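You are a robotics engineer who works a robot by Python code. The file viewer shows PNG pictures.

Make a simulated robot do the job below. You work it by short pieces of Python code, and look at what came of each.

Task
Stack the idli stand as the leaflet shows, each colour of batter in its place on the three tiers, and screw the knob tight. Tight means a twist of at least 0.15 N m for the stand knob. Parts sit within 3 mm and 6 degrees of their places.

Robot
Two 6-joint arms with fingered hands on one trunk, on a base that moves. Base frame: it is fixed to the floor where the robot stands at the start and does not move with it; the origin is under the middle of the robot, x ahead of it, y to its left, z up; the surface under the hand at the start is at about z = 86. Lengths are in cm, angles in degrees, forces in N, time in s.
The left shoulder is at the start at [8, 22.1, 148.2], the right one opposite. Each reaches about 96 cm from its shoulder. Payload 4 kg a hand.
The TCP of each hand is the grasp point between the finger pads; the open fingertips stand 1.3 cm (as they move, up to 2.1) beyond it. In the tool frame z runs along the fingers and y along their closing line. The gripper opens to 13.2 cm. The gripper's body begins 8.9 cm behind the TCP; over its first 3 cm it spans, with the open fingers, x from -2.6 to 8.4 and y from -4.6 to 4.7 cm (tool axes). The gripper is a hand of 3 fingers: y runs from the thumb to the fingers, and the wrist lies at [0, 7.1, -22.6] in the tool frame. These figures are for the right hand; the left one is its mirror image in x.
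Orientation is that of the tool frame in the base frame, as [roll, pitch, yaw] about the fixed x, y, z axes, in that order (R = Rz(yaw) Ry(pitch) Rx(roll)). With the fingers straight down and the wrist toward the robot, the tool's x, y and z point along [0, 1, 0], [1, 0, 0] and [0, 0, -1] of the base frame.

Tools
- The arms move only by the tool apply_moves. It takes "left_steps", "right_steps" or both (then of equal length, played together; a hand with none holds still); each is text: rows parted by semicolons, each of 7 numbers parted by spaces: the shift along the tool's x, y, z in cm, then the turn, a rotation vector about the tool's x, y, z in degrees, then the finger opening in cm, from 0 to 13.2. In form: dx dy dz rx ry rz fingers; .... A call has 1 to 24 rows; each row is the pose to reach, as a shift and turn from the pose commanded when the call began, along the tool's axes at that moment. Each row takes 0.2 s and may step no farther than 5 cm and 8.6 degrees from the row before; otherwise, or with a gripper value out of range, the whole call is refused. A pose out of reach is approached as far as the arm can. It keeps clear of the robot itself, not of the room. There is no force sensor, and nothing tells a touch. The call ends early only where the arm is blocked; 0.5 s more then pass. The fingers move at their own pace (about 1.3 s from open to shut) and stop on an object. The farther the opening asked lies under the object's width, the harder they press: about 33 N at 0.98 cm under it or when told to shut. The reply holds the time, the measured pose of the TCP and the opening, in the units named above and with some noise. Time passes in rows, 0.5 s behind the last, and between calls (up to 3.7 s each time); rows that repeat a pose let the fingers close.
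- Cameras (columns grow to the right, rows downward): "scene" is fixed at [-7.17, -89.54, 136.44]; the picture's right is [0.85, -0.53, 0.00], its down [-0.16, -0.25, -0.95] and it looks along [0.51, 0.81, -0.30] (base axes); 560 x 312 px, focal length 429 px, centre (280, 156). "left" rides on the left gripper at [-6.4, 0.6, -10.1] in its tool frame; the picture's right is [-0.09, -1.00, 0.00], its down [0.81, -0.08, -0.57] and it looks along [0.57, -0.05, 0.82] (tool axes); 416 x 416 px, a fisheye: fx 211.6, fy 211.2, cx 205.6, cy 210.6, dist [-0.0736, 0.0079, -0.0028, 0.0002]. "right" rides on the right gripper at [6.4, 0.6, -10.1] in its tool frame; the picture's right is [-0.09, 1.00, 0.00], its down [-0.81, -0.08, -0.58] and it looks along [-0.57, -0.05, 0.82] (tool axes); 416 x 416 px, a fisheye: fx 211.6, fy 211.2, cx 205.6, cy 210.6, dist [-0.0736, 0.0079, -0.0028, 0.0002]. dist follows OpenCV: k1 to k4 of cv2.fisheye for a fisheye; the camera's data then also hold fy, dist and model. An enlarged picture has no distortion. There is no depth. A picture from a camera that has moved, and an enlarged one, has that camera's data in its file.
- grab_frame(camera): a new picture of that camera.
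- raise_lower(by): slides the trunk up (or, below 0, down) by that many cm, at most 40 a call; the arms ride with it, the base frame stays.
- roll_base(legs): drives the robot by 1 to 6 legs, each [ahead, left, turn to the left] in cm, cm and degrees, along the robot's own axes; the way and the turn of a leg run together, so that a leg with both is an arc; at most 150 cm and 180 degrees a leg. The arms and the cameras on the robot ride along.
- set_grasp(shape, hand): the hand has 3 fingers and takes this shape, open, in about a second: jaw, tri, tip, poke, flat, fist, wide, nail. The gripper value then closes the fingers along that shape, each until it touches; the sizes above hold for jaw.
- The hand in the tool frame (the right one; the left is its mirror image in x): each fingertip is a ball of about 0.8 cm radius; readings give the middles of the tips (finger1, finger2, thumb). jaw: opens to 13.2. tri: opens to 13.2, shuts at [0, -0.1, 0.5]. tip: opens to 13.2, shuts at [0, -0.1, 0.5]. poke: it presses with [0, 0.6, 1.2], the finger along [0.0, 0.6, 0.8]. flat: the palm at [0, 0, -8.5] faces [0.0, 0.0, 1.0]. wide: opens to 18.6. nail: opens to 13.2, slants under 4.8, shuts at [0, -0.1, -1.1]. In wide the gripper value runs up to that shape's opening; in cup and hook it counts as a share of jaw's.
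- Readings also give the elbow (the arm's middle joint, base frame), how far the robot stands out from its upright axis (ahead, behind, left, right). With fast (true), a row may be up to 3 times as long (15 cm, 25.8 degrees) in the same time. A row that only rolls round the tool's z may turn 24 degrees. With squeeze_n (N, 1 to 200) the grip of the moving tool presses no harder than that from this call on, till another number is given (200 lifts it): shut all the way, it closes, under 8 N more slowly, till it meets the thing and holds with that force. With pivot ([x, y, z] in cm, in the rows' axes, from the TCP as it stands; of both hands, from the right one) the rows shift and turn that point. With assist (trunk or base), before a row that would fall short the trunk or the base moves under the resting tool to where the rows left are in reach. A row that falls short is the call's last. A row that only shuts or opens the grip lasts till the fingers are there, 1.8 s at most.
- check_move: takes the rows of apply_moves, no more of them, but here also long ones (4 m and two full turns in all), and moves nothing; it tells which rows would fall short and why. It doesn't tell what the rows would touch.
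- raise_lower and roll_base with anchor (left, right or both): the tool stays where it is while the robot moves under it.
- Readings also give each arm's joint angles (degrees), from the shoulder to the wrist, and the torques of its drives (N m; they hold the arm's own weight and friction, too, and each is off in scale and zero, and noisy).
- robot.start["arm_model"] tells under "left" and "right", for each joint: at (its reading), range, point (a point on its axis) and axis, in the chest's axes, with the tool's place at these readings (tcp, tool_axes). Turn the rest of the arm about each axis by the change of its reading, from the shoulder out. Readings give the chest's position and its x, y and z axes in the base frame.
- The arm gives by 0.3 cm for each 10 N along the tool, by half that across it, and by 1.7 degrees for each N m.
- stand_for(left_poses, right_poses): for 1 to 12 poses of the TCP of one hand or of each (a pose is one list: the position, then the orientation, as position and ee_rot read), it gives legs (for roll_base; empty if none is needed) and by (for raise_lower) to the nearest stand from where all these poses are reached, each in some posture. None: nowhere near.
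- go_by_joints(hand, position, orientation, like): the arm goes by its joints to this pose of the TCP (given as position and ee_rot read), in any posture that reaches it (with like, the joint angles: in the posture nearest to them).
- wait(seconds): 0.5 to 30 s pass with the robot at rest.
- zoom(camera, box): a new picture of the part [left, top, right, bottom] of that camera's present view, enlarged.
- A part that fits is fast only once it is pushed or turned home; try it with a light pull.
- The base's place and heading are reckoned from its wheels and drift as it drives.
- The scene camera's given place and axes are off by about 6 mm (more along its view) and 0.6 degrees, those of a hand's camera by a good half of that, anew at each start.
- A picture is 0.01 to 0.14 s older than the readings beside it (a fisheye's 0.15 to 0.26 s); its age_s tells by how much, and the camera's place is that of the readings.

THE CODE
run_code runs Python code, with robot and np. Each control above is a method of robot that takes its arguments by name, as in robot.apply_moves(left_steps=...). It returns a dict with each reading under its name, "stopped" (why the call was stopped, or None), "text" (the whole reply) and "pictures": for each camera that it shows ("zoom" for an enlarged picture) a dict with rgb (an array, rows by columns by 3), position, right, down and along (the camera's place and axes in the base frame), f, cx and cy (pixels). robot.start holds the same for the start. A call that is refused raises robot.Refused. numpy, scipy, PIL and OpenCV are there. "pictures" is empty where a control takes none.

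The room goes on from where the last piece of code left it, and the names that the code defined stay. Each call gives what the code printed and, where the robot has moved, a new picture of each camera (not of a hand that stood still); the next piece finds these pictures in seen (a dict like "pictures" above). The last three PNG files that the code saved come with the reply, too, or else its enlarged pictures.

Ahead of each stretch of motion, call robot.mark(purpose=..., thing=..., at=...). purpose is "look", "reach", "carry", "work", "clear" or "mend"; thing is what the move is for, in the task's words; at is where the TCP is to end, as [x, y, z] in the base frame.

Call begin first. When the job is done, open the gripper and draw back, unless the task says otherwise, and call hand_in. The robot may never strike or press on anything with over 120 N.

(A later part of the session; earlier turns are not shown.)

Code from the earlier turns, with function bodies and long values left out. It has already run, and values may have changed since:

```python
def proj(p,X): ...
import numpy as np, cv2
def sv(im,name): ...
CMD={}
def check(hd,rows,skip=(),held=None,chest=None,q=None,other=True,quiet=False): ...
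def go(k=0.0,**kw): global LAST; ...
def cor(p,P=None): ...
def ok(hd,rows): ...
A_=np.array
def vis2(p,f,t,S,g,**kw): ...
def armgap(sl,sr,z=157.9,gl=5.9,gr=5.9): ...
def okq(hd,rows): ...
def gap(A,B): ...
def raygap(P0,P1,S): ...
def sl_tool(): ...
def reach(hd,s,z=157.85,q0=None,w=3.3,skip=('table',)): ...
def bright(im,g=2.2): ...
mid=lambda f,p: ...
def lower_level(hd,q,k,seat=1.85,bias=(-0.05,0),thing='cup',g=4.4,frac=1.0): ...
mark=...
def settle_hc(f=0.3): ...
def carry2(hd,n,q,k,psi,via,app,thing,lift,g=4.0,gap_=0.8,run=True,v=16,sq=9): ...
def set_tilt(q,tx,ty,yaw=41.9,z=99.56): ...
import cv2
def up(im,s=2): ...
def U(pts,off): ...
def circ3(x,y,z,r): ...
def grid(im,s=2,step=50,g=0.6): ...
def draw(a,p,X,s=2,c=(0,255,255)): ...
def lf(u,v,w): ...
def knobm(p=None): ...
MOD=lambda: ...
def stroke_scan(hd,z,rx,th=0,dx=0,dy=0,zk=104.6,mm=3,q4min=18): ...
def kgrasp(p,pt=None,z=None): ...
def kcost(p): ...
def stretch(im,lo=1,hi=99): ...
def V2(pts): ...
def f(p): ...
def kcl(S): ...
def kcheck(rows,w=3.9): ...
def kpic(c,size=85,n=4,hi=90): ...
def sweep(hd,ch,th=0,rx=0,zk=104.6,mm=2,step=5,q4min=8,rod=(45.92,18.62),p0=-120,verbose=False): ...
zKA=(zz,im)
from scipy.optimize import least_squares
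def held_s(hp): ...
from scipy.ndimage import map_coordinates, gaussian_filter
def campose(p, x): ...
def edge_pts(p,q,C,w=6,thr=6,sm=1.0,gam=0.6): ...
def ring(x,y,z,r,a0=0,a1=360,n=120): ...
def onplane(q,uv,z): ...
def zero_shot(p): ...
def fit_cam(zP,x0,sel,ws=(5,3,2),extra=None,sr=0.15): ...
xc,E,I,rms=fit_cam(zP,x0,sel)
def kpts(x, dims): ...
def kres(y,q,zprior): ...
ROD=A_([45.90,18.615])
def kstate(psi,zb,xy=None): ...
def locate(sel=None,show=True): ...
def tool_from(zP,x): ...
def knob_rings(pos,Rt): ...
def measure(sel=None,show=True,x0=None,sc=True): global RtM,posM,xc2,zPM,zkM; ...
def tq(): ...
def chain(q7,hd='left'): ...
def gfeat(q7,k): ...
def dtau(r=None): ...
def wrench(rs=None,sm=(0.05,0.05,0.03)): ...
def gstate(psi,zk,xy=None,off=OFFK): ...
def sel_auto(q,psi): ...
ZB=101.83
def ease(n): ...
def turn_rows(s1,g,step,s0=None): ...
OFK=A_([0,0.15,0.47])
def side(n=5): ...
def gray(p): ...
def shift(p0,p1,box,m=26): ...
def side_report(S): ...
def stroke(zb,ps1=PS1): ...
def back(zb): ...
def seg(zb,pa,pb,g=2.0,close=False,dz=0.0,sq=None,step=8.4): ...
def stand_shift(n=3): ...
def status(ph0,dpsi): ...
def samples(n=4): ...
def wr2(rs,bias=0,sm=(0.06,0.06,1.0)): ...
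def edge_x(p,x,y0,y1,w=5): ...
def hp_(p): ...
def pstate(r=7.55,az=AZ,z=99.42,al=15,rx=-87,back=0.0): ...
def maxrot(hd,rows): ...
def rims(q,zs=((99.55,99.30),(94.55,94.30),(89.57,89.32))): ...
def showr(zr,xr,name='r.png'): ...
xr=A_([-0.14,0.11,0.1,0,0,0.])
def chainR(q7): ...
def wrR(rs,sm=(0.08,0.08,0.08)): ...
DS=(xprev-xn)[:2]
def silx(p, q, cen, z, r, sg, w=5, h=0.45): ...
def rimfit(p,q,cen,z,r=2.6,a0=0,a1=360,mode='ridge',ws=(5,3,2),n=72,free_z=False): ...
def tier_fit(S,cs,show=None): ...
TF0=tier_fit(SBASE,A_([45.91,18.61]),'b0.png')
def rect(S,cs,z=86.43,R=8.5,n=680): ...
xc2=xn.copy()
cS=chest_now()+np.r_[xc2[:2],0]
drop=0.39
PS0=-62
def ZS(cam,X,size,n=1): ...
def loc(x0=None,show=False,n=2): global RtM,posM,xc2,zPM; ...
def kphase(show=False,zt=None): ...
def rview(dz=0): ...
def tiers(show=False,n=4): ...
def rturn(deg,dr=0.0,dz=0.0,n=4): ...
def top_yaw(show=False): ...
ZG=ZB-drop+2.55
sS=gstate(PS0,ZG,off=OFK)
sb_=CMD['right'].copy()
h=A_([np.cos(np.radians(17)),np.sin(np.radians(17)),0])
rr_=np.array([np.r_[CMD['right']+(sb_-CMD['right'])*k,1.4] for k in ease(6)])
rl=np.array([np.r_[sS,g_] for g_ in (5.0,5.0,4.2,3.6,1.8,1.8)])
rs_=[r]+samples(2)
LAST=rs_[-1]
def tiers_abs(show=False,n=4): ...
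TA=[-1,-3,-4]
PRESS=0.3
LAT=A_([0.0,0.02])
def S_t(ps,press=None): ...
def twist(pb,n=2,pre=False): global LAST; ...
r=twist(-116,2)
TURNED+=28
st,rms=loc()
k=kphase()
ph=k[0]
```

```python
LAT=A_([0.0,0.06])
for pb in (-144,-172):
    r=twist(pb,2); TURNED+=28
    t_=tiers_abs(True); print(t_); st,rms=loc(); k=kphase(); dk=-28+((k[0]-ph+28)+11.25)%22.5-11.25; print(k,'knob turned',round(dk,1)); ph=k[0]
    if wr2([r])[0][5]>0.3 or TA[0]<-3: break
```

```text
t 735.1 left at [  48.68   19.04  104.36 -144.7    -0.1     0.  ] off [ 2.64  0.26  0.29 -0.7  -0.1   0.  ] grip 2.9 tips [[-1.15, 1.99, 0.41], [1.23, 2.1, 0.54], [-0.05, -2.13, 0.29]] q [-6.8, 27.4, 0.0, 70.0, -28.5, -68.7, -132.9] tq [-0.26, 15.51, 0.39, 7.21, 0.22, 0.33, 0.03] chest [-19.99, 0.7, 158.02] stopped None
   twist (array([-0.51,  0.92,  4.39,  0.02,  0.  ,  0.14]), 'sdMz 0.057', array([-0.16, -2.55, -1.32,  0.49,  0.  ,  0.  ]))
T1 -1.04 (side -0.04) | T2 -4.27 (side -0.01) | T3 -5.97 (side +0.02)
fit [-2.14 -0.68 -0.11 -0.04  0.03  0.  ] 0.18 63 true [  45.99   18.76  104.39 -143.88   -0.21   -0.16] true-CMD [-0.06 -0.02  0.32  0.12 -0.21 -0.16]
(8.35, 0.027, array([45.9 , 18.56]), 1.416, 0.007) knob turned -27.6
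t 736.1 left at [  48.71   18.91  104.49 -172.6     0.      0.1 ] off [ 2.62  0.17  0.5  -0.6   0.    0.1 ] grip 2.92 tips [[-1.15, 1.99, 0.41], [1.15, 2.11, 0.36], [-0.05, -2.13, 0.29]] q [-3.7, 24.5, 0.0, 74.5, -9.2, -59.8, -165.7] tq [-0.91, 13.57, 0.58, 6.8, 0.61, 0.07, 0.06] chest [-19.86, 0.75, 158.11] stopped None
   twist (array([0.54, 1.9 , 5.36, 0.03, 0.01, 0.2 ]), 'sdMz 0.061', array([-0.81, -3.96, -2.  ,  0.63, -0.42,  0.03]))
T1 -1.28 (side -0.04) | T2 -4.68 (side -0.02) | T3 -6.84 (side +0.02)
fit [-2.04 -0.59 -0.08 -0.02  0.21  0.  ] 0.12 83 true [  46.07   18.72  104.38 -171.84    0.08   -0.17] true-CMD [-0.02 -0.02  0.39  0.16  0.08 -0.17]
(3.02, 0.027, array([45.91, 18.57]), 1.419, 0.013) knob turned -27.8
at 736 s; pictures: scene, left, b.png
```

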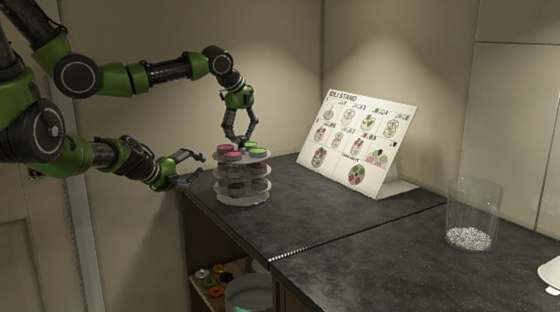

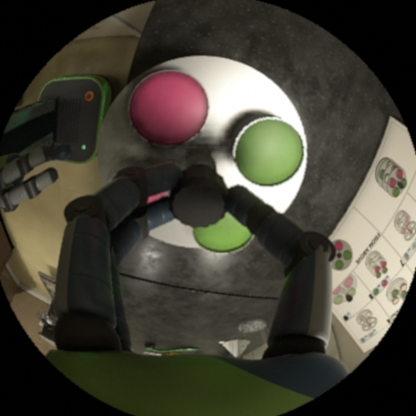

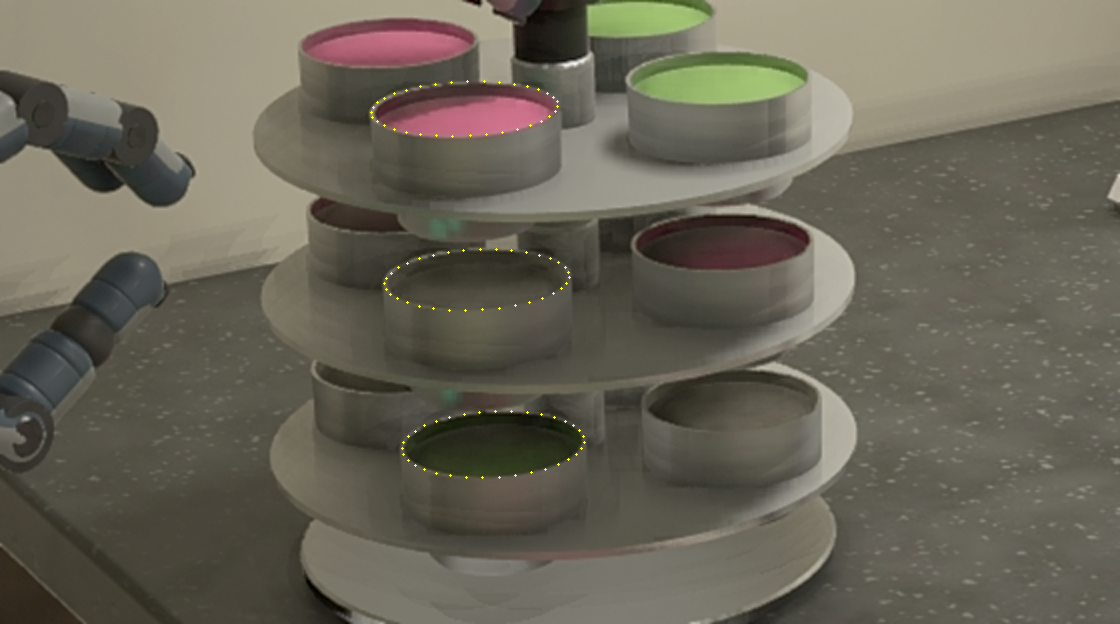

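```python
def back2():
    global ZG
    ZG-=0.03
    sS=gstate(PS0,ZG,off=OFK); s0=CMD['left'].copy(); s1=s0.copy(); s1[2]+=0.2
    rows=np.r_[[np.r_[s1,4.6]],turn_rows(sS,4.6,15,s1)]
    mark('reach','stand knob',sS+np.r_[DS,0,0,0,0]); go(left=rows)
    print(tiers_abs()); st,rms=loc(); k=kphase(); print(k, top_yaw()); CMD['left'][:3]+=0.7*(st[:3]-CMD['left'][:3]); return k[0]
def twist2(pb,n,close=False):
    pa=CMD['left'][3]; rows=[np.r_[gstate(PS0,ZG,off=OFK),1.8],np.r_[S_t(pa),1.8]] if close else []
    rows+=[np.r_[S_t(pa+(pb-pa)*k),1.8] for k in np.linspace(0,1,n+1)[1:]]
    rows=np.array(rows); mark('work','stand knob',rows[-1][:6]+np.r_[DS,0,0,0,0]); r=go(left=rows); w=wr2([r]); print('   twist',w); return w
TY=-7; ph=back2()
for pb,cl in ((-116,True),(-172,False)):
    dp=pb-CMD['left'][3]; w=twist2(pb,4,cl); TURNED-=dp
    print(tiers_abs(True)); st,rms=loc(); k=kphase(); dk=dp+((k[0]-ph-dp)+11.25)%22.5-11.25; print(k,'knob turned',round(dk,1)); ph=k[0]
    if w[0][5]>0.4 or TA[0]<-4: break
```

```text
t 738.9 left at [ 48.63  18.76 104.51 -62.6    0.1    0.  ] off [ 2.8   0.01  0.08 -0.6   0.1   0.  ] grip 4.6 tips [[-1.2, 3.09, 0.48], [1.21, 3.11, 0.49], [0.04, -3.21, 0.4]] q [-7.8, 48.6, 0.0, 32.9, -32.6, -105.3, -55.4] tq [0.25, 22.56, 0.53, 7.03, -0.2, -0.39, 0.07] chest [-19.83, 0.79, 157.98] stopped None
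T1 -1.08 (side -0.04) | T2 -4.69 (side -0.01) | T3 -6.14 (side +0.01)
fit [-2.15 -0.42 -0.08 -0.03  0.22 -0.  ] 0.13 62 true [ 45.82  18.7  104.45 -61.93  -0.03   0.1 ] true-CMD [-0.01 -0.05  0.02  0.07 -0.03  0.1 ]
(5.06, 0.028, array([45.9 , 18.62]), 1.412, 0.007) [('BL', 5.15, -4.3, 0.03), ('FL', 5.3, -3.5, 0.01), ('FR', 5.25, -5.3, 0.27), ('BR', 5.31, -4.9, 0.03)]
t 741.3 left at [  48.56   19.07  104.33 -116.4     0.2     0.  ] off [ 2.59  0.26  0.22 -0.4   0.2   0.  ] grip 2.9 tips [[-1.2, 2.13, 0.36], [1.15, 2.05, 0.39], [-0.04, -2.08, 0.27]] q [-8.6, 32.5, 0.0, 61.6, -38.4, -82.5, -105.2] tq [0.17, 17.0, 0.71, 7.38, -0.31, 0.09, -0.3] chest [-19.88, 0.77, 157.99] stopped None
   twist (array([ 0.73, -0.6 ,  2.41,  0.01,  0.  ,  0.32]), 'sdMz 0.055', array([ 0.26, -2.13, -0.82,  0.1 , -0.03, -0.33]))
T1 -1.48 (side -0.04) | T2 -5.49 (side -0.01) | T3 -7.63 (side +0.01)
fit [-2.   -0.57  0.06 -0.04  0.06  0.  ] 0.11 72 true [  45.96   18.79  104.36 -115.65    0.13   -0.14] true-CMD [-0.   -0.02  0.25  0.35  0.13 -0.14]
(20.09, 0.027, array([45.9 , 18.58]), 1.413, 0.006) knob turned -52.5
t 742.7 left at [  48.76   18.71  104.31 -172.2     0.1     0.1 ] off [ 2.67 -0.03  0.35 -0.2   0.1   0.1 ] grip 2.9 tips [[-1.12, 1.92, 0.5], [1.19, 2.03, 0.35], [-0.04, -2.08, 0.27]] q [-3.8, 24.5, 0.0, 74.4, -9.5, -59.7, -165.2] tq [0.37, 13.3, 0.55, 6.6, 0.02, -0.03, -0.33] chest [-19.82, 0.71, 157.97] stopped None
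   twist (array([ 0.83, -0.68,  5.5 ,  0.02,  0.01,  0.38]), 'sdMz 0.061', array([ 0.47, -4.23, -2.2 ,  0.04, -0.52, -0.36]))
T1 -2.00 (side -0.05) | T2 -6.60 (side -0.02) | T3 -8.87 (side -0.00)
fit [-1.99 -0.57  0.16 -0.01  0.3  -0.  ] 0.14 82 true [  46.08   18.64  104.33 -171.48    0.07   -0.22] true-CMD [-0.01 -0.1   0.37  0.52  0.07 -0.22]
(11.01, 0.024, array([45.91, 18.6 ]), 1.417, 0.015) knob turned -54.1
at 743 s; pictures: scene, b.png
```

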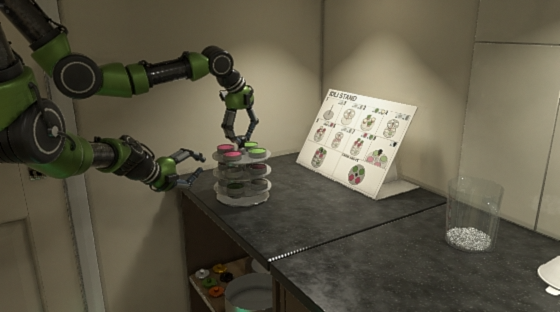

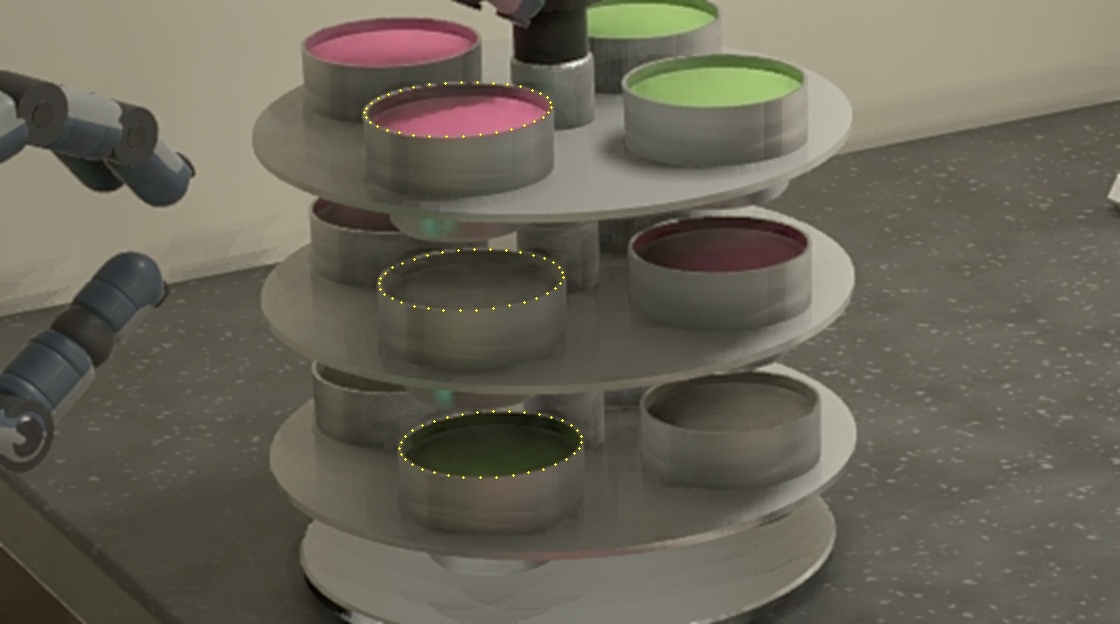

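```python
PS0=-88
def back2():
    global ZG
    ZG-=0.03
    sS=gstate(PS0,ZG,off=OFK); s0=CMD['left'].copy(); s1=s0.copy(); s1[2]+=0.2
    rows=np.r_[[np.r_[s1,4.6]],turn_rows(sS,4.6,15,s1)]
    mark('reach','stand knob',sS+np.r_[DS,0,0,0,0]); go(left=rows)
    print(tiers_abs()); st,rms=loc(); k=kphase(); print(k, top_yaw()); CMD['left'][:3]+=0.7*(st[:3]-CMD['left'][:3]); return k[0]
TY=-8; ph=back2()
PRESS=0.35; LAT=A_([0.0,0.03])
for pb,cl in ((-116,True),(-144,False)):
    dp=pb-CMD['left'][3]; w=twist2(pb,2,cl); TURNED-=dp
    print(tiers_abs(True)); st,rms=loc(); k=kphase(); dk=dp+((k[0]-ph-dp)+11.25)%22.5-11.25; print(k,'knob turned',round(dk,1)); ph=k[0]
    if w[0][5]>0.5 or TA[0]<-4.5 or abs(dk-dp)>6: break
```

```text
t 745.1 left at [ 48.5   18.94 104.47 -88.8    0.1    0.1 ] off [ 2.61  0.18  0.07 -0.8   0.1   0.1 ] grip 4.51 tips [[-1.2, 3.13, 0.45], [1.2, 3.11, 0.62], [-0.04, -3.26, 0.42]] q [-8.9, 39.7, 0.0, 49.4, -39.5, -96.4, -80.4] tq [-0.49, 20.12, 0.54, 8.22, -0.3, -0.17, 0.06] chest [-19.8, 0.86, 158.01] stopped None
T1 -1.71 (side -0.04) | T2 -6.29 (side -0.02) | T3 -8.00 (side +0.00)
fit [-2.05 -0.48  0.06  0.01  0.17  0.  ] 0.1 80 true [ 45.89  18.82 104.5  -87.97  -0.02   0.13] true-CMD [-0.01  0.05  0.1   0.03 -0.02  0.13]
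(13.6, 0.027, array([45.9 , 18.59]), 1.412, 0.007) [('BL', 5.13, -6.8, 0.19), ('FL', 5.3, -5.5, 0.26), ('FR', 5.27, -7.5, 0.26), ('BR', 5.3, -7.2, 0.24)]
t 746.9 left at [  48.88   18.86  104.4  -115.9     0.4     0.  ] off [2.91 0.08 0.36 0.1  0.4  0.  ] grip 2.85 tips [[-1.25, 2.23, 0.37], [1.18, 1.83, 0.41], [0.06, -2.15, 0.28]] q [-8.7, 32.8, 0.0, 61.1, -38.6, -82.6, -104.3] tq [0.29, 14.83, 0.52, 6.33, -0.41, -0.63, -0.88] chest [-19.77, 0.79, 158.05] stopped None
   twist (array([ 4.61, -1.6 ,  2.52,  0.01,  0.  ,  0.59]), 'sdMz 0.055', array([ 0.38, -4.37, -1.86, -0.  , -0.75, -0.91]))
T1 -2.52 (side -0.10) | T2 -7.47 (side -0.07) | T3 -9.47 (side -0.05)
fit [-2.03 -0.49  0.06 -0.02  0.06  0.  ] 0.11 72 true [  46.23   18.64  104.28 -115.15    0.22   -0.03] true-CMD [ 0.27 -0.14  0.24  0.85  0.22 -0.03]
(7.32, 0.027, array([45.9 , 18.59]), 1.41, 0.007) knob turned -28.8
at 747 s; pictures: scene, left, b.png
```

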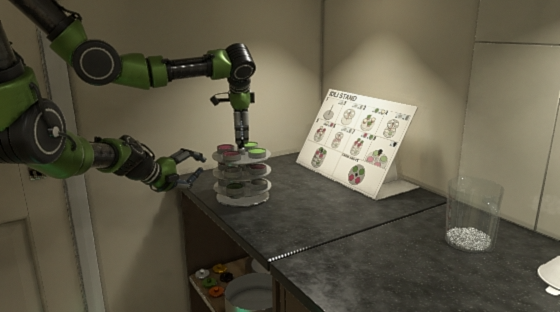

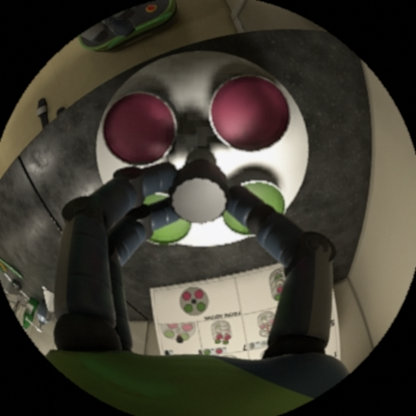

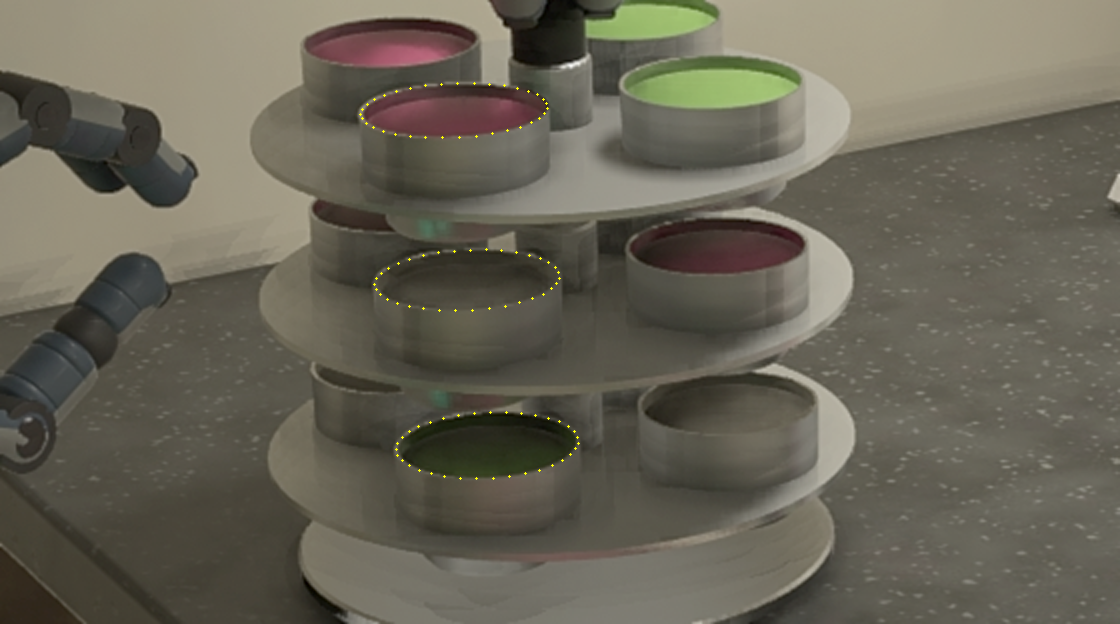

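```python
def ease_back(deg,rate=0.4,pre=0):
    pa=CMD['left'][3]; ps=([pa+pre/2,pa+pre] if pre else [])+list(pa+pre+rate*np.arange(1,int(round(deg/rate))+1))
    rows=np.array([np.r_[S_t(p_),1.8] for p_ in ps]); mark('work','top plate',rows[-1][:6]+np.r_[DS,0,0,0,0])
    r=go(left=rows); print('   twist',wr2([r])); print(tiers_abs(True)); st,rms=loc(); k=kphase(); print(k); return k[0]
ph=ease_back(8.8,0.4,pre=5)
```

```text
t 752.3 left at [  48.79   18.97  104.31 -103.5     0.2     0.1 ] off [ 2.86  0.18  0.26 -1.3   0.2   0.1 ] grip 2.82 tips [[-1.2, 2.12, 0.38], [1.26, 1.89, 0.4], [0.06, -2.15, 0.28]] q [-9.0, 35.9, 0.0, 55.7, -40.0, -88.9, -93.2] tq [0.68, 16.47, 0.44, 5.83, -0.58, -0.89, -0.16] chest [-19.83, 0.67, 158.09] stopped None
   twist (array([ 3.22, -1.8 ,  2.77, -0.02,  0.  , -0.19]), 'sdMz 0.055', array([ 0.77, -3.34, -2.18, -0.16, -0.91, -0.19]))
T1 -0.34 (side -0.11) | T2 -2.77 (side -0.10) | T3 -4.24 (side -0.08)
fit [-2.05 -0.51 -0.01 -0.01 -0.15  0.  ] 0.12 75 true [  46.21   18.69  104.29 -102.79    0.36   -0.01] true-CMD [ 0.27 -0.1   0.25 -0.59  0.36 -0.01]
(13.77, 0.027, array([45.92, 18.6 ]), 1.41, 0.006)
at 752 s; pictures: scene, left, b.png
```

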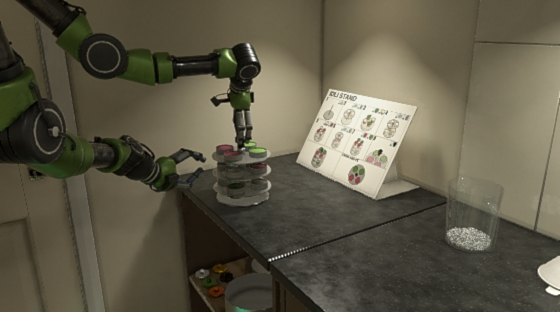

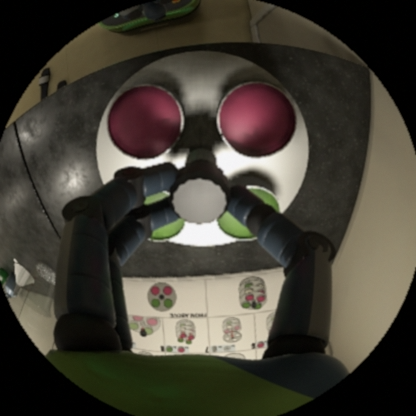

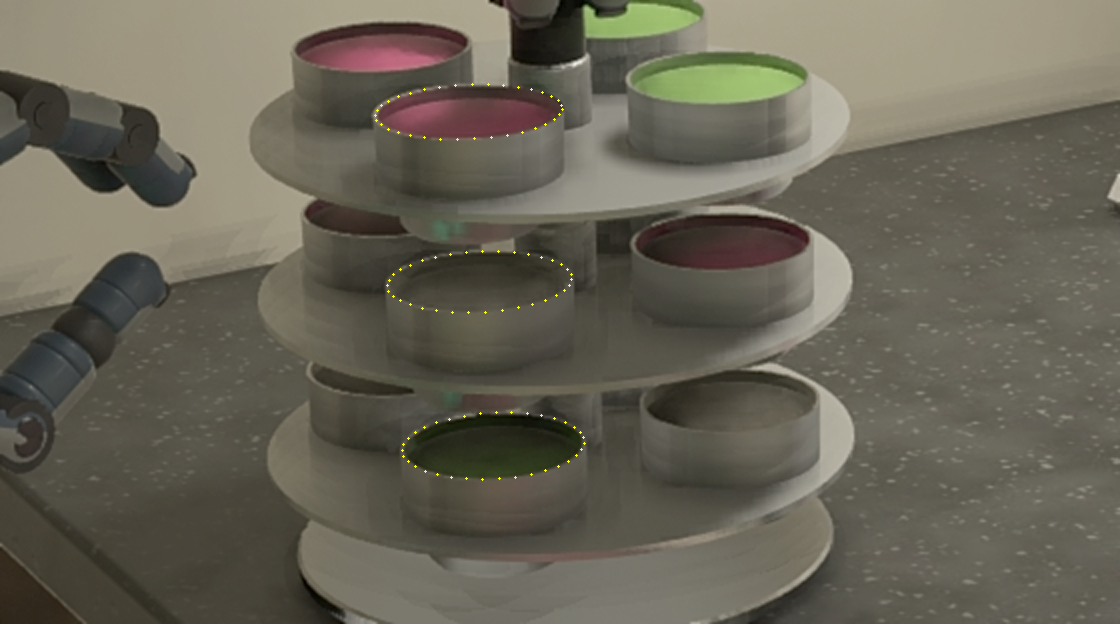

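```python
def enh(p,g=0.6):
    a=p['rgb'].astype(float); lo,hi=np.percentile(a,[1,99]); return (np.clip((a-lo)/(hi-lo),0,1)**g*255).astype(np.uint8)
z1=ZS('right',[38.2,19.5,86.4],70,8); z2=ZS('right',[40.5,24.4,86.4],70,8)
z3=ZS('scene',[47.5,10.9,86.4],50,10)
sv(np.hstack([up(enh(z1),2),up(enh(z2),2)]),'a.png'); sv(up(enh(z3),2),'b.png')
```

```text
at 752 s; pictures: a.png, b.png
```

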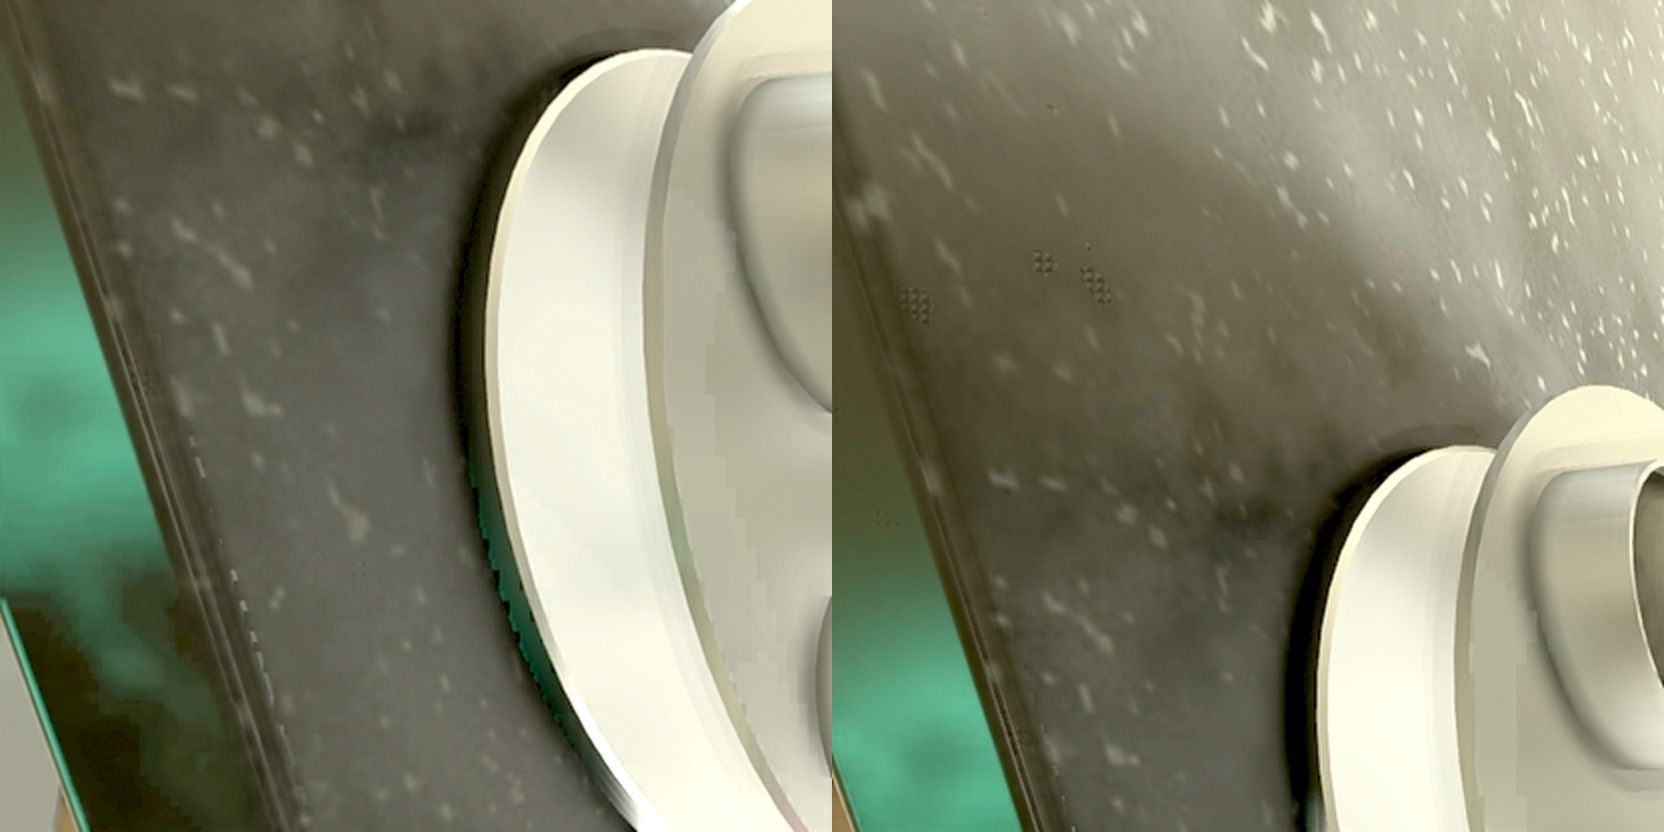

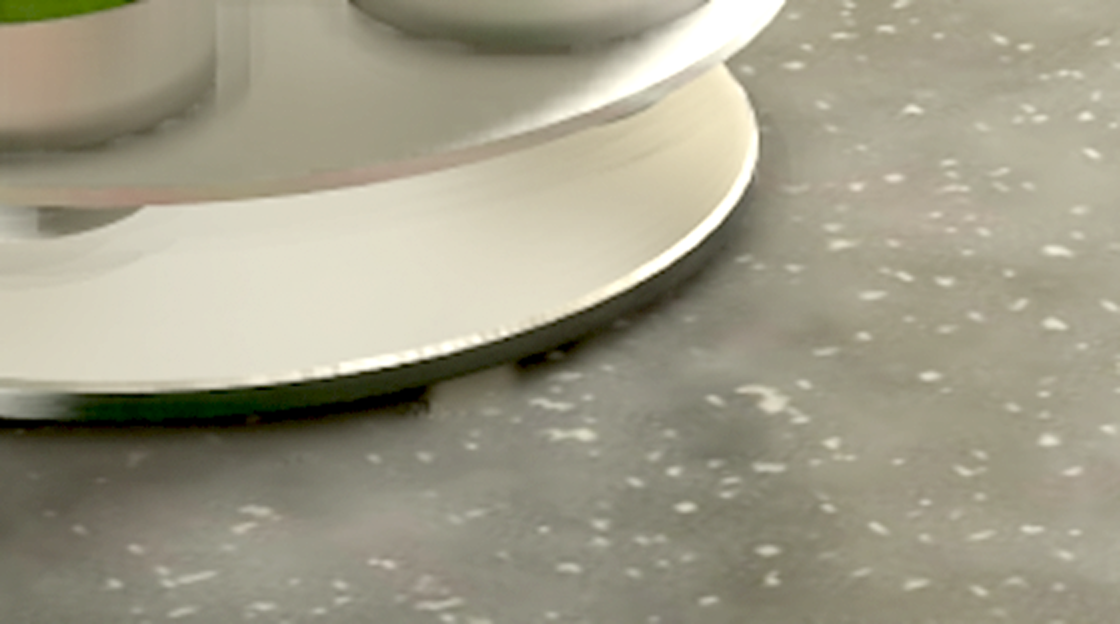

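```python
def ripple(p,q,cen,z,r,a0,a1,w=0.25,sign=0,Ns=range(24,100),ret=False):
    G=gaussian_filter((p['rgb'].astype(float).mean(2)/255)**0.7*255,0.7)
    az=np.arange(a0,a1,0.25); ph=np.radians(az); r0=np.full(len(az),float(r))
    for w_ in (w,0.08):
        rr=np.arange(-w_,w_,0.003); R_=r0[:,None]+rr
        X=np.stack([cen[0]+R_*np.cos(ph)[:,None],cen[1]+R_*np.sin(ph)[:,None],np.full(R_.shape,z)],-1); uv=proj(q,X)
        V=map_coordinates(G,[uv[...,1],uv[...,0]],order=3,mode='nearest'); Dv=np.gradient(V,axis=1); Dv=np.abs(Dv) if sign==0 else sign*Dv
        re=R_[np.arange(len(az)),Dv.argmax(1)]; t=(az-az.mean())/(a1-a0)*2; wt=np.ones(len(az))
        for k in range(8):
            pf=np.polyfit(t,re,4,w=wt); e=re-np.polyval(pf,t); wt=1/np.sqrt(1+(e/0.02)**2)
        r0=np.polyval(pf,t)
    e=np.clip(e,-0.03,0.03); out=[]
    for N in Ns:
        c_=(e*np.exp(-1j*N*ph)).mean()*2; out.append((abs(c_),N,np.degrees(-np.angle(c_))/N%(360/N)))
    out.sort(reverse=True)
    return (out,az,e) if ret else [(round(a,4),N,round(p_,2)) for a,N,p_ in out[:4]], round(float(r0.mean()),2), round(float(np.std(e)),3)
zb_=ZS('right',[38.2,19.5,86.4],70,8); zero_shot(zb_); xr2=xr+A_([0,0,-0.075,0,0,0]); q=campose(zb_,xr2)
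a=up(enh(zb_),2).copy(); draw(a,q,ring(45.91,18.61,86.43,7.92,100,240,141),2,(255,0,0)); draw(a,q,ring(45.91,18.61,89.57,8.68,100,240,141),2,(255,0,0))
for an in range(110,220,10):
    u=proj(q,ring(45.91,18.61,86.43,8.6,an,an,1)[0]); cv2.putText(a,str(an),(int(u[0]*2-30),int(u[1]*2)),0,0.5,(255,255,0),1)
sv(a,'a.png')
print(ripple(zb_,q,[45.91,18.61],86.43,7.92,112,190,w=0.4,sign=-1))
```

```text
([(np.float64(0.0037), 66, np.float64(3.82)), (np.float64(0.0035), 67, np.float64(0.68)), (np.float64(0.0034), 65, np.float64(1.53)), (np.float64(0.0027), 68, np.float64(2.93))], 8.15, 0.004)
at 752 s; pictures: a.png
```

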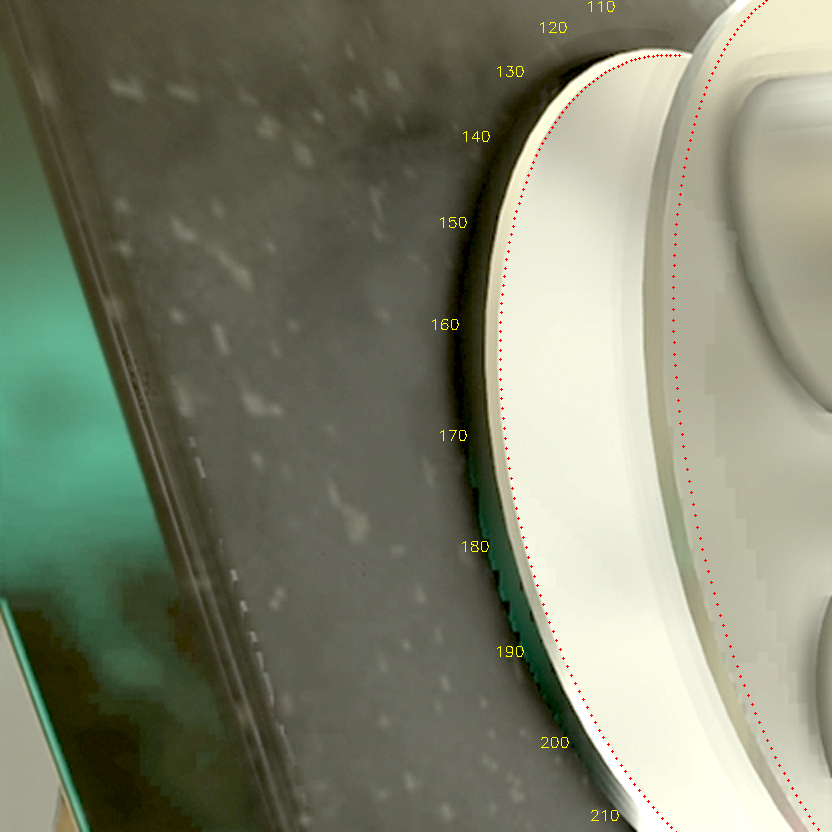

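```python
zw=ZS('right',[42,19,93],200,6); zero_shot(zw)
CUR=[(86.33,8.0,112,205),(89.32,8.683,100,200),(94.30,8.683,95,185),(99.30,8.683,95,150),(99.30,8.683,200,235)]
def fit_r(zw,x0):
    x=np.r_[x0,8.0,86.33]
    for w in (7,4,2):
        ob=[]
        for i,(z,r,a0,a1) in enumerate(CUR):
            Cc=ring(45.91,18.61,z if i else x[7],r if i else x[6],a0,a1,50); E,I=edge_pts(zw,campose(zw,x[:6]),Cc,w=w if i!=1 else min(w,3),thr=1.5); ob.append((E,I))
        def f(x):
            q=campose(zw,x[:6]); o=[]
            for i,((z,r,a0,a1),(E,I)) in enumerate(zip(CUR,ob)):
                if len(I): o.append(((proj(q,ring(45.91,18.61,z if i else x[7],r if i else x[6],a0,a1,50)[I])-E[:,:2])*E[:,2:]).sum(1)/0.3)
            return np.r_[np.concatenate(o),x[3:6]/0.1,(x[6]-8)/0.05,(x[7]-86.33)/0.05]
        s=least_squares(f,x,loss='cauchy'); x=s.x
    return x,np.median(np.abs(s.fun))*0.3
xw,e=fit_r(zw,xr2+A_([0.15,-0.05,0,0,0,0])); print(xw.round(2),e)
a=up(enh(zw,0.8),3).copy(); q=campose(zw,xw[:6])
for i,(z,r,a0,a1) in enumerate(CUR): draw(a,q,ring(45.91,18.61,z if i else xw[7],r if i else xw[6],a0,a1,50),3,(255,0,0))
sv(a,'a.png')
```

```text
[-1.74 -0.65 -0.11  0.18 -0.08 -0.    8.01 86.51] 0.2307231818213661
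at 752 s; pictures: a.png
```

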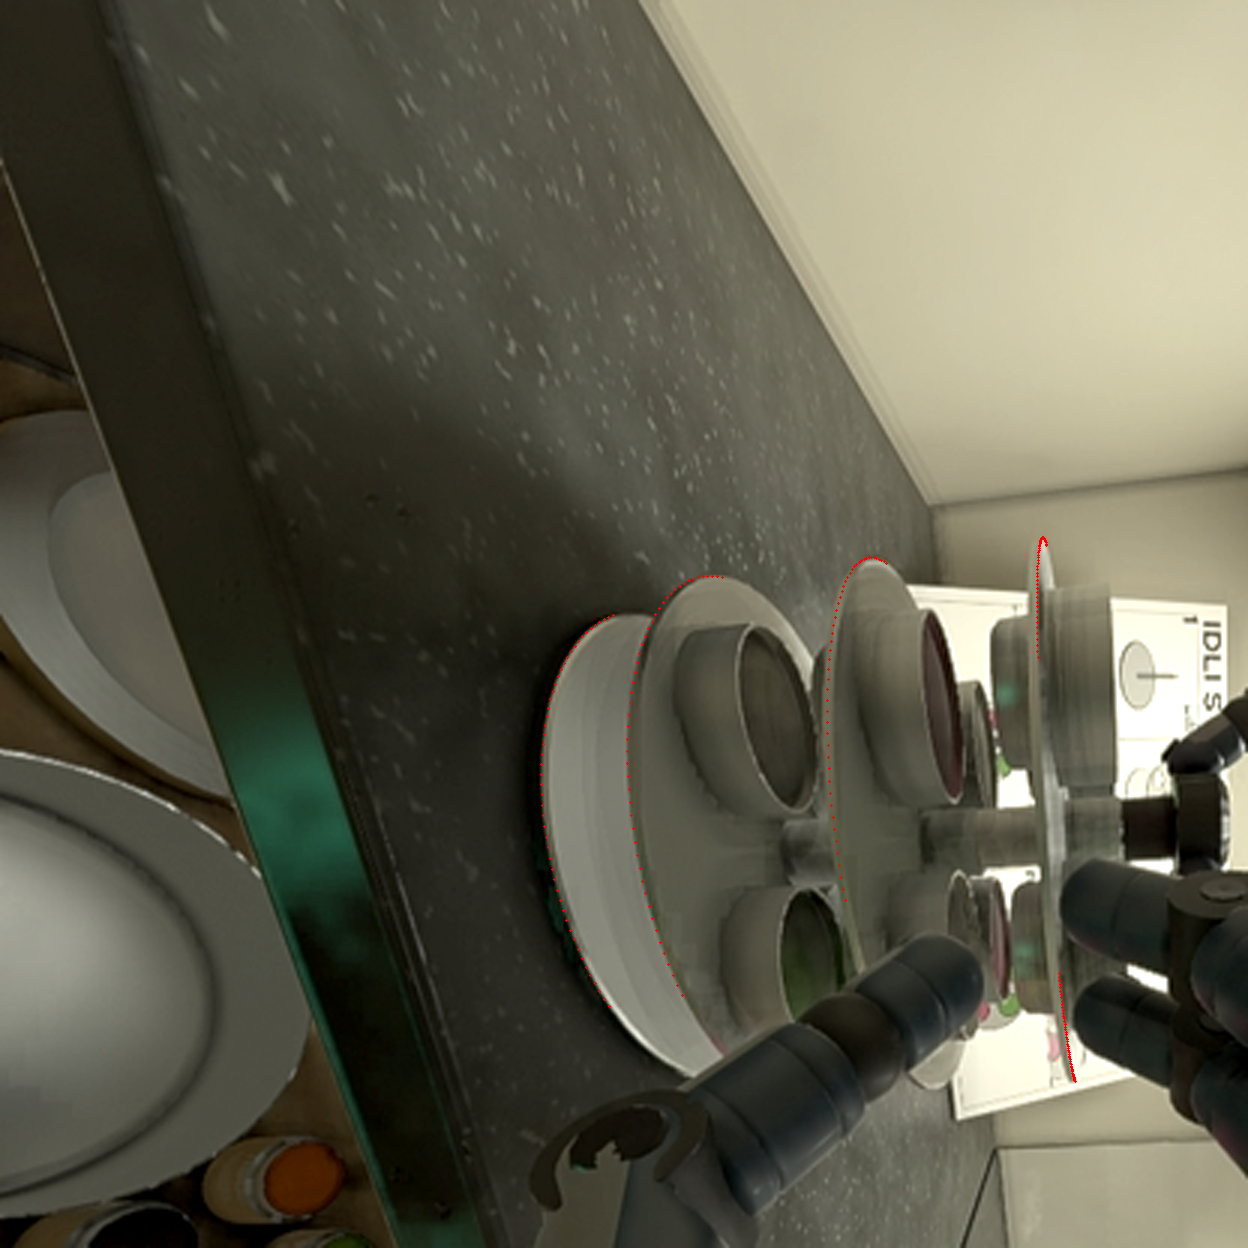

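```python
def disc_phase(p,x0,z,r,a0,a1,sign,w=0.25,N=64,show=None):
    x=x0.copy(); G=gaussian_filter((p['rgb'].astype(float).mean(2)/255)**0.7*255,0.7); az=np.arange(a0,a1,0.25); ph=np.radians(az); cen=A_([45.91,18.61]); q=campose(p,x); r_=r
    for w_ in (w,0.1,0.06):
        rr=np.arange(-w_,w_,0.002); R_=r_+rr+0*ph[:,None]
        X=np.stack([cen[0]+R_*np.cos(ph)[:,None],cen[1]+R_*np.sin(ph)[:,None],np.full(R_.shape,z)],-1); uv=proj(q,X)
        V=map_coordinates(G,[uv[...,1],uv[...,0]],order=3,mode='nearest'); Dv=np.gradient(V,axis=1); Dv=np.abs(Dv) if sign==0 else sign*Dv
        re=rr[Dv.argmax(1)]; wt=np.ones(len(az)); B=np.c_[np.cos(ph),np.sin(ph),np.ones_like(ph)]
        for k in range(8):
            b=np.linalg.lstsq(np.r_[B*wt[:,None],[[0,0,0.5]]],np.r_[re*wt,0.5*(r-r_)],rcond=None)[0]; e=re-B@b; wt=1/np.sqrt(1+(e/0.01)**2)
        cen=cen+b[:2]; r_+=b[2]
    t=(az-az.mean())/(a1-a0)*2; e=e-np.polyval(np.polyfit(t,e,5,w=wt),t); e=np.clip(e,-0.015,0.015)
    sp=[(abs((e*np.exp(-1j*n*ph)).mean()*2),n) for n in range(24,130)]; c_=(e*np.exp(-1j*N*ph)).mean()*2
    per=360/N; yaw=((np.degrees(-np.angle(c_))/N-42)+per/2)%per-per/2
    if show:
        a=up(enh(p),2).copy(); draw(a,q,ring(*cen,z,r_,a0,a1,60),2,(255,0,0)); sv(a,show)
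    return 'yaw %+.2f amp %.4f bestN %s cen %s r %.2f sd %.4f'%(yaw,abs(c_),max(sp)[1],cen.round(2),r_,e.std())
xq=np.r_[xw[:3],0,0,0]; xq[2]=0.02
print('base',disc_phase(zb_,xq,86.35,8.0,112,205,-1,w=0.4,show='a.png'))
print('T1',disc_phase(zb_,xq,89.32,8.683,125,195,1,w=0.3,show='b.png'))
z2_=ZS('right',[38.6,21.5,94.4],80,8); zero_shot(z2_)
print('T2',disc_phase(z2_,xq,94.30,8.683,110,185,0,w=0.3,show='c.png'))
zt_=ZS('left',[40,19,99.55],130,8); zero_shot(zt_)
print('T3',disc_phase(zt_,xc2,99.55,8.683,150,200,-1,w=0.2))
print('T3 (earlier, at yaw 0)',disc_phase(zKA[0],xc,99.55,8.683,45,205,-1,w=0.2))
```

```text
base yaw +1.66 amp 0.0038 bestN 64 cen [46.21 18.63] r 7.98 sd 0.0035
T1 yaw -1.72 amp 0.0050 bestN 65 cen [46.   18.64] r 8.63 sd 0.0062
T2 yaw -2.48 amp 0.0039 bestN 65 cen [45.71 18.65] r 8.49 sd 0.0082
T3 yaw +1.45 amp 0.0042 bestN 63 cen [45.92 18.61] r 8.69 sd 0.0033
T3 (earlier, at yaw 0) yaw -0.15 amp 0.0039 bestN 64 cen [45.91 18.61] r 8.68 sd 0.0057
at 752 s; pictures: a.png, b.png, c.png
```

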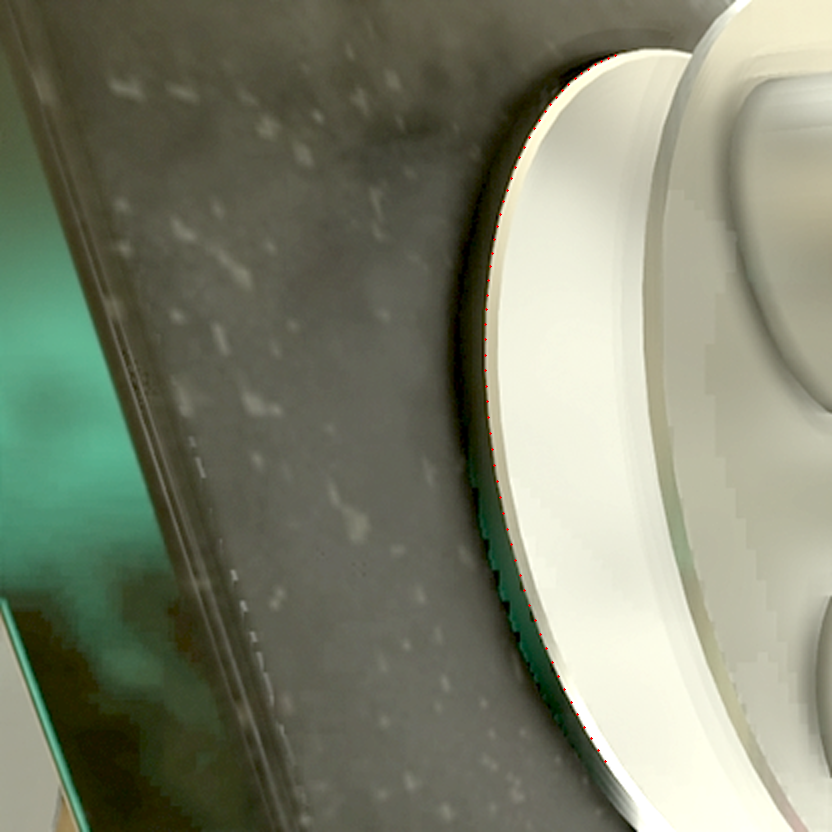

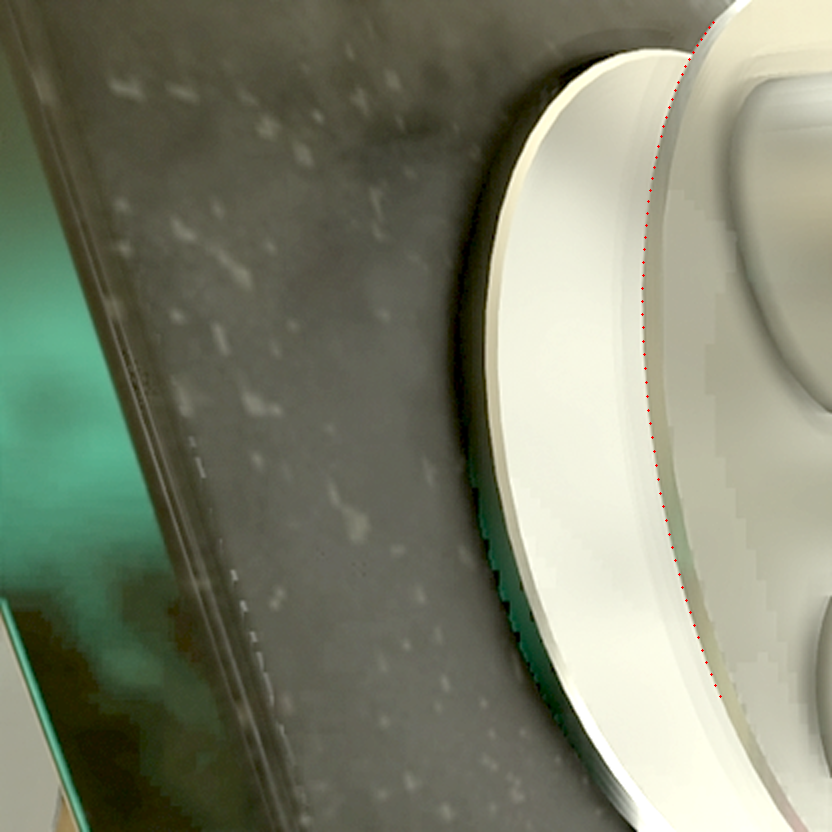

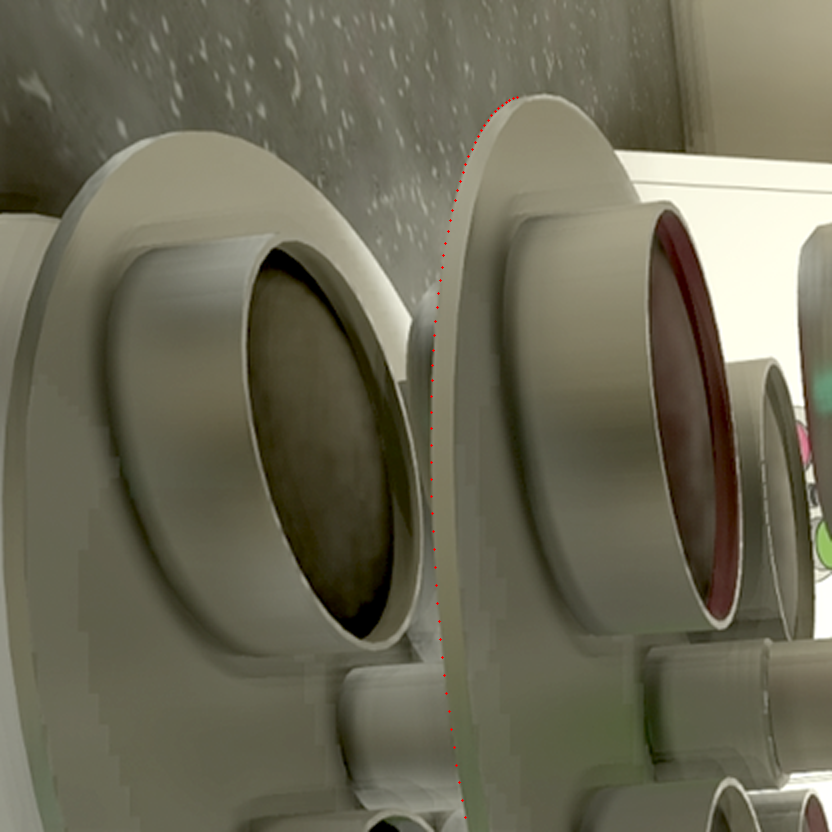

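```python
zA_=ZS('right',[42,24,88.5],70,8); zB_=ZS('right',[40,22,98.5],70,6); zC_=ZS('right',[40,13,98.5],70,6)
for p in (zA_,zB_,zC_): zero_shot(p)
CV=[(zb_,'b',112,205),(zb_,89.32,125,195),(z2_,89.57,55,105),(z2_,94.30,112,150),(z2_,94.55,62,100),(zB_,99.30,110,170),(zC_,99.30,205,235)]
def cring(z,a0,a1,x,n=60): return ring(45.91,18.61,x[7],x[6],a0,a1,n) if z=='b' else ring(45.91,18.61,z-x[8]*(z-86.4)/13,8.683,a0,a1,n)
def fit_r2(x):
    for w in (10,5,2.5):
        ob=[edge_pts(p,campose(p,x[:6]),cring(z,a0,a1,x),w=w,thr=1.0) for p,z,a0,a1 in CV]
        def f(x,sep=False):
            o=[((proj(campose(p,x[:6]),cring(z,a0,a1,x)[I])-E[:,:2])*E[:,2:]).sum(1)/0.3 if len(I) else np.zeros(0) for (p,z,a0,a1),(E,I) in zip(CV,ob)]
            return o if sep else np.r_[np.concatenate(o),x[3:6]/0.1,(x[6]-8)/0.03,(x[7]-86.35)/0.03,(x[8]-0.05)/0.03]
        s=least_squares(f,x,loss='cauchy'); x=s.x
    return x,[(len(o),round(float(np.median(np.abs(o))*0.3),2)) for o in f(x,True)]
xj,e=fit_r2(np.r_[-1.95,-0.65,-0.05,0,0,0,8.0,86.35,0.05]); print(xj.round(3),e)
print('base',disc_phase(zb_,xj[:6],xj[7],xj[6],112,205,-1,w=0.12))
print('T1',disc_phase(zb_,xj[:6],89.32-xj[8]*.22,8.683,125,195,1,w=0.12))
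print('T1 far',disc_phase(z2_,xj[:6],89.57-xj[8]*.22,8.683,55,105,-1,w=0.12))
print('T2',disc_phase(z2_,xj[:6],94.30-xj[8]*.6,8.683,110,185,0,w=0.12))
ims=[]
for p in (zb_,z2_,zB_,zC_):
    a=up(enh(p),2).copy()
    for pp,z,a0,a1 in CV:
        if pp is p: draw(a,campose(p,xj[:6]),cring(z,a0,a1,xj),2,(255,0,0))
    ims.append(a)
sv(np.vstack([np.hstack(ims[:2]),np.hstack(ims[2:])]),'a.png')
```

```text
[-2.06 -0.68  0.09  0.08 -0.07  0.    7.99 86.44  0.06] [(60, 0.03), (60, 0.05), (58, 0.16), (60, 0.74), (51, 0.8), (56, 0.04), (60, 0.24)]
base yaw +1.57 amp 0.0038 bestN 64 cen [45.91 18.61] r 7.98 sd 0.0035
T1 yaw -2.01 amp 0.0040 bestN 64 cen [45.89 18.61] r 8.67 sd 0.0062
T1 far yaw -1.89 amp 0.0047 bestN 64 cen [45.91 18.62] r 8.68 sd 0.0061
T2 yaw -2.66 amp 0.0042 bestN 64 cen [45.88 18.61] r 8.64 sd 0.0082
at 752 s; pictures: a.png
```

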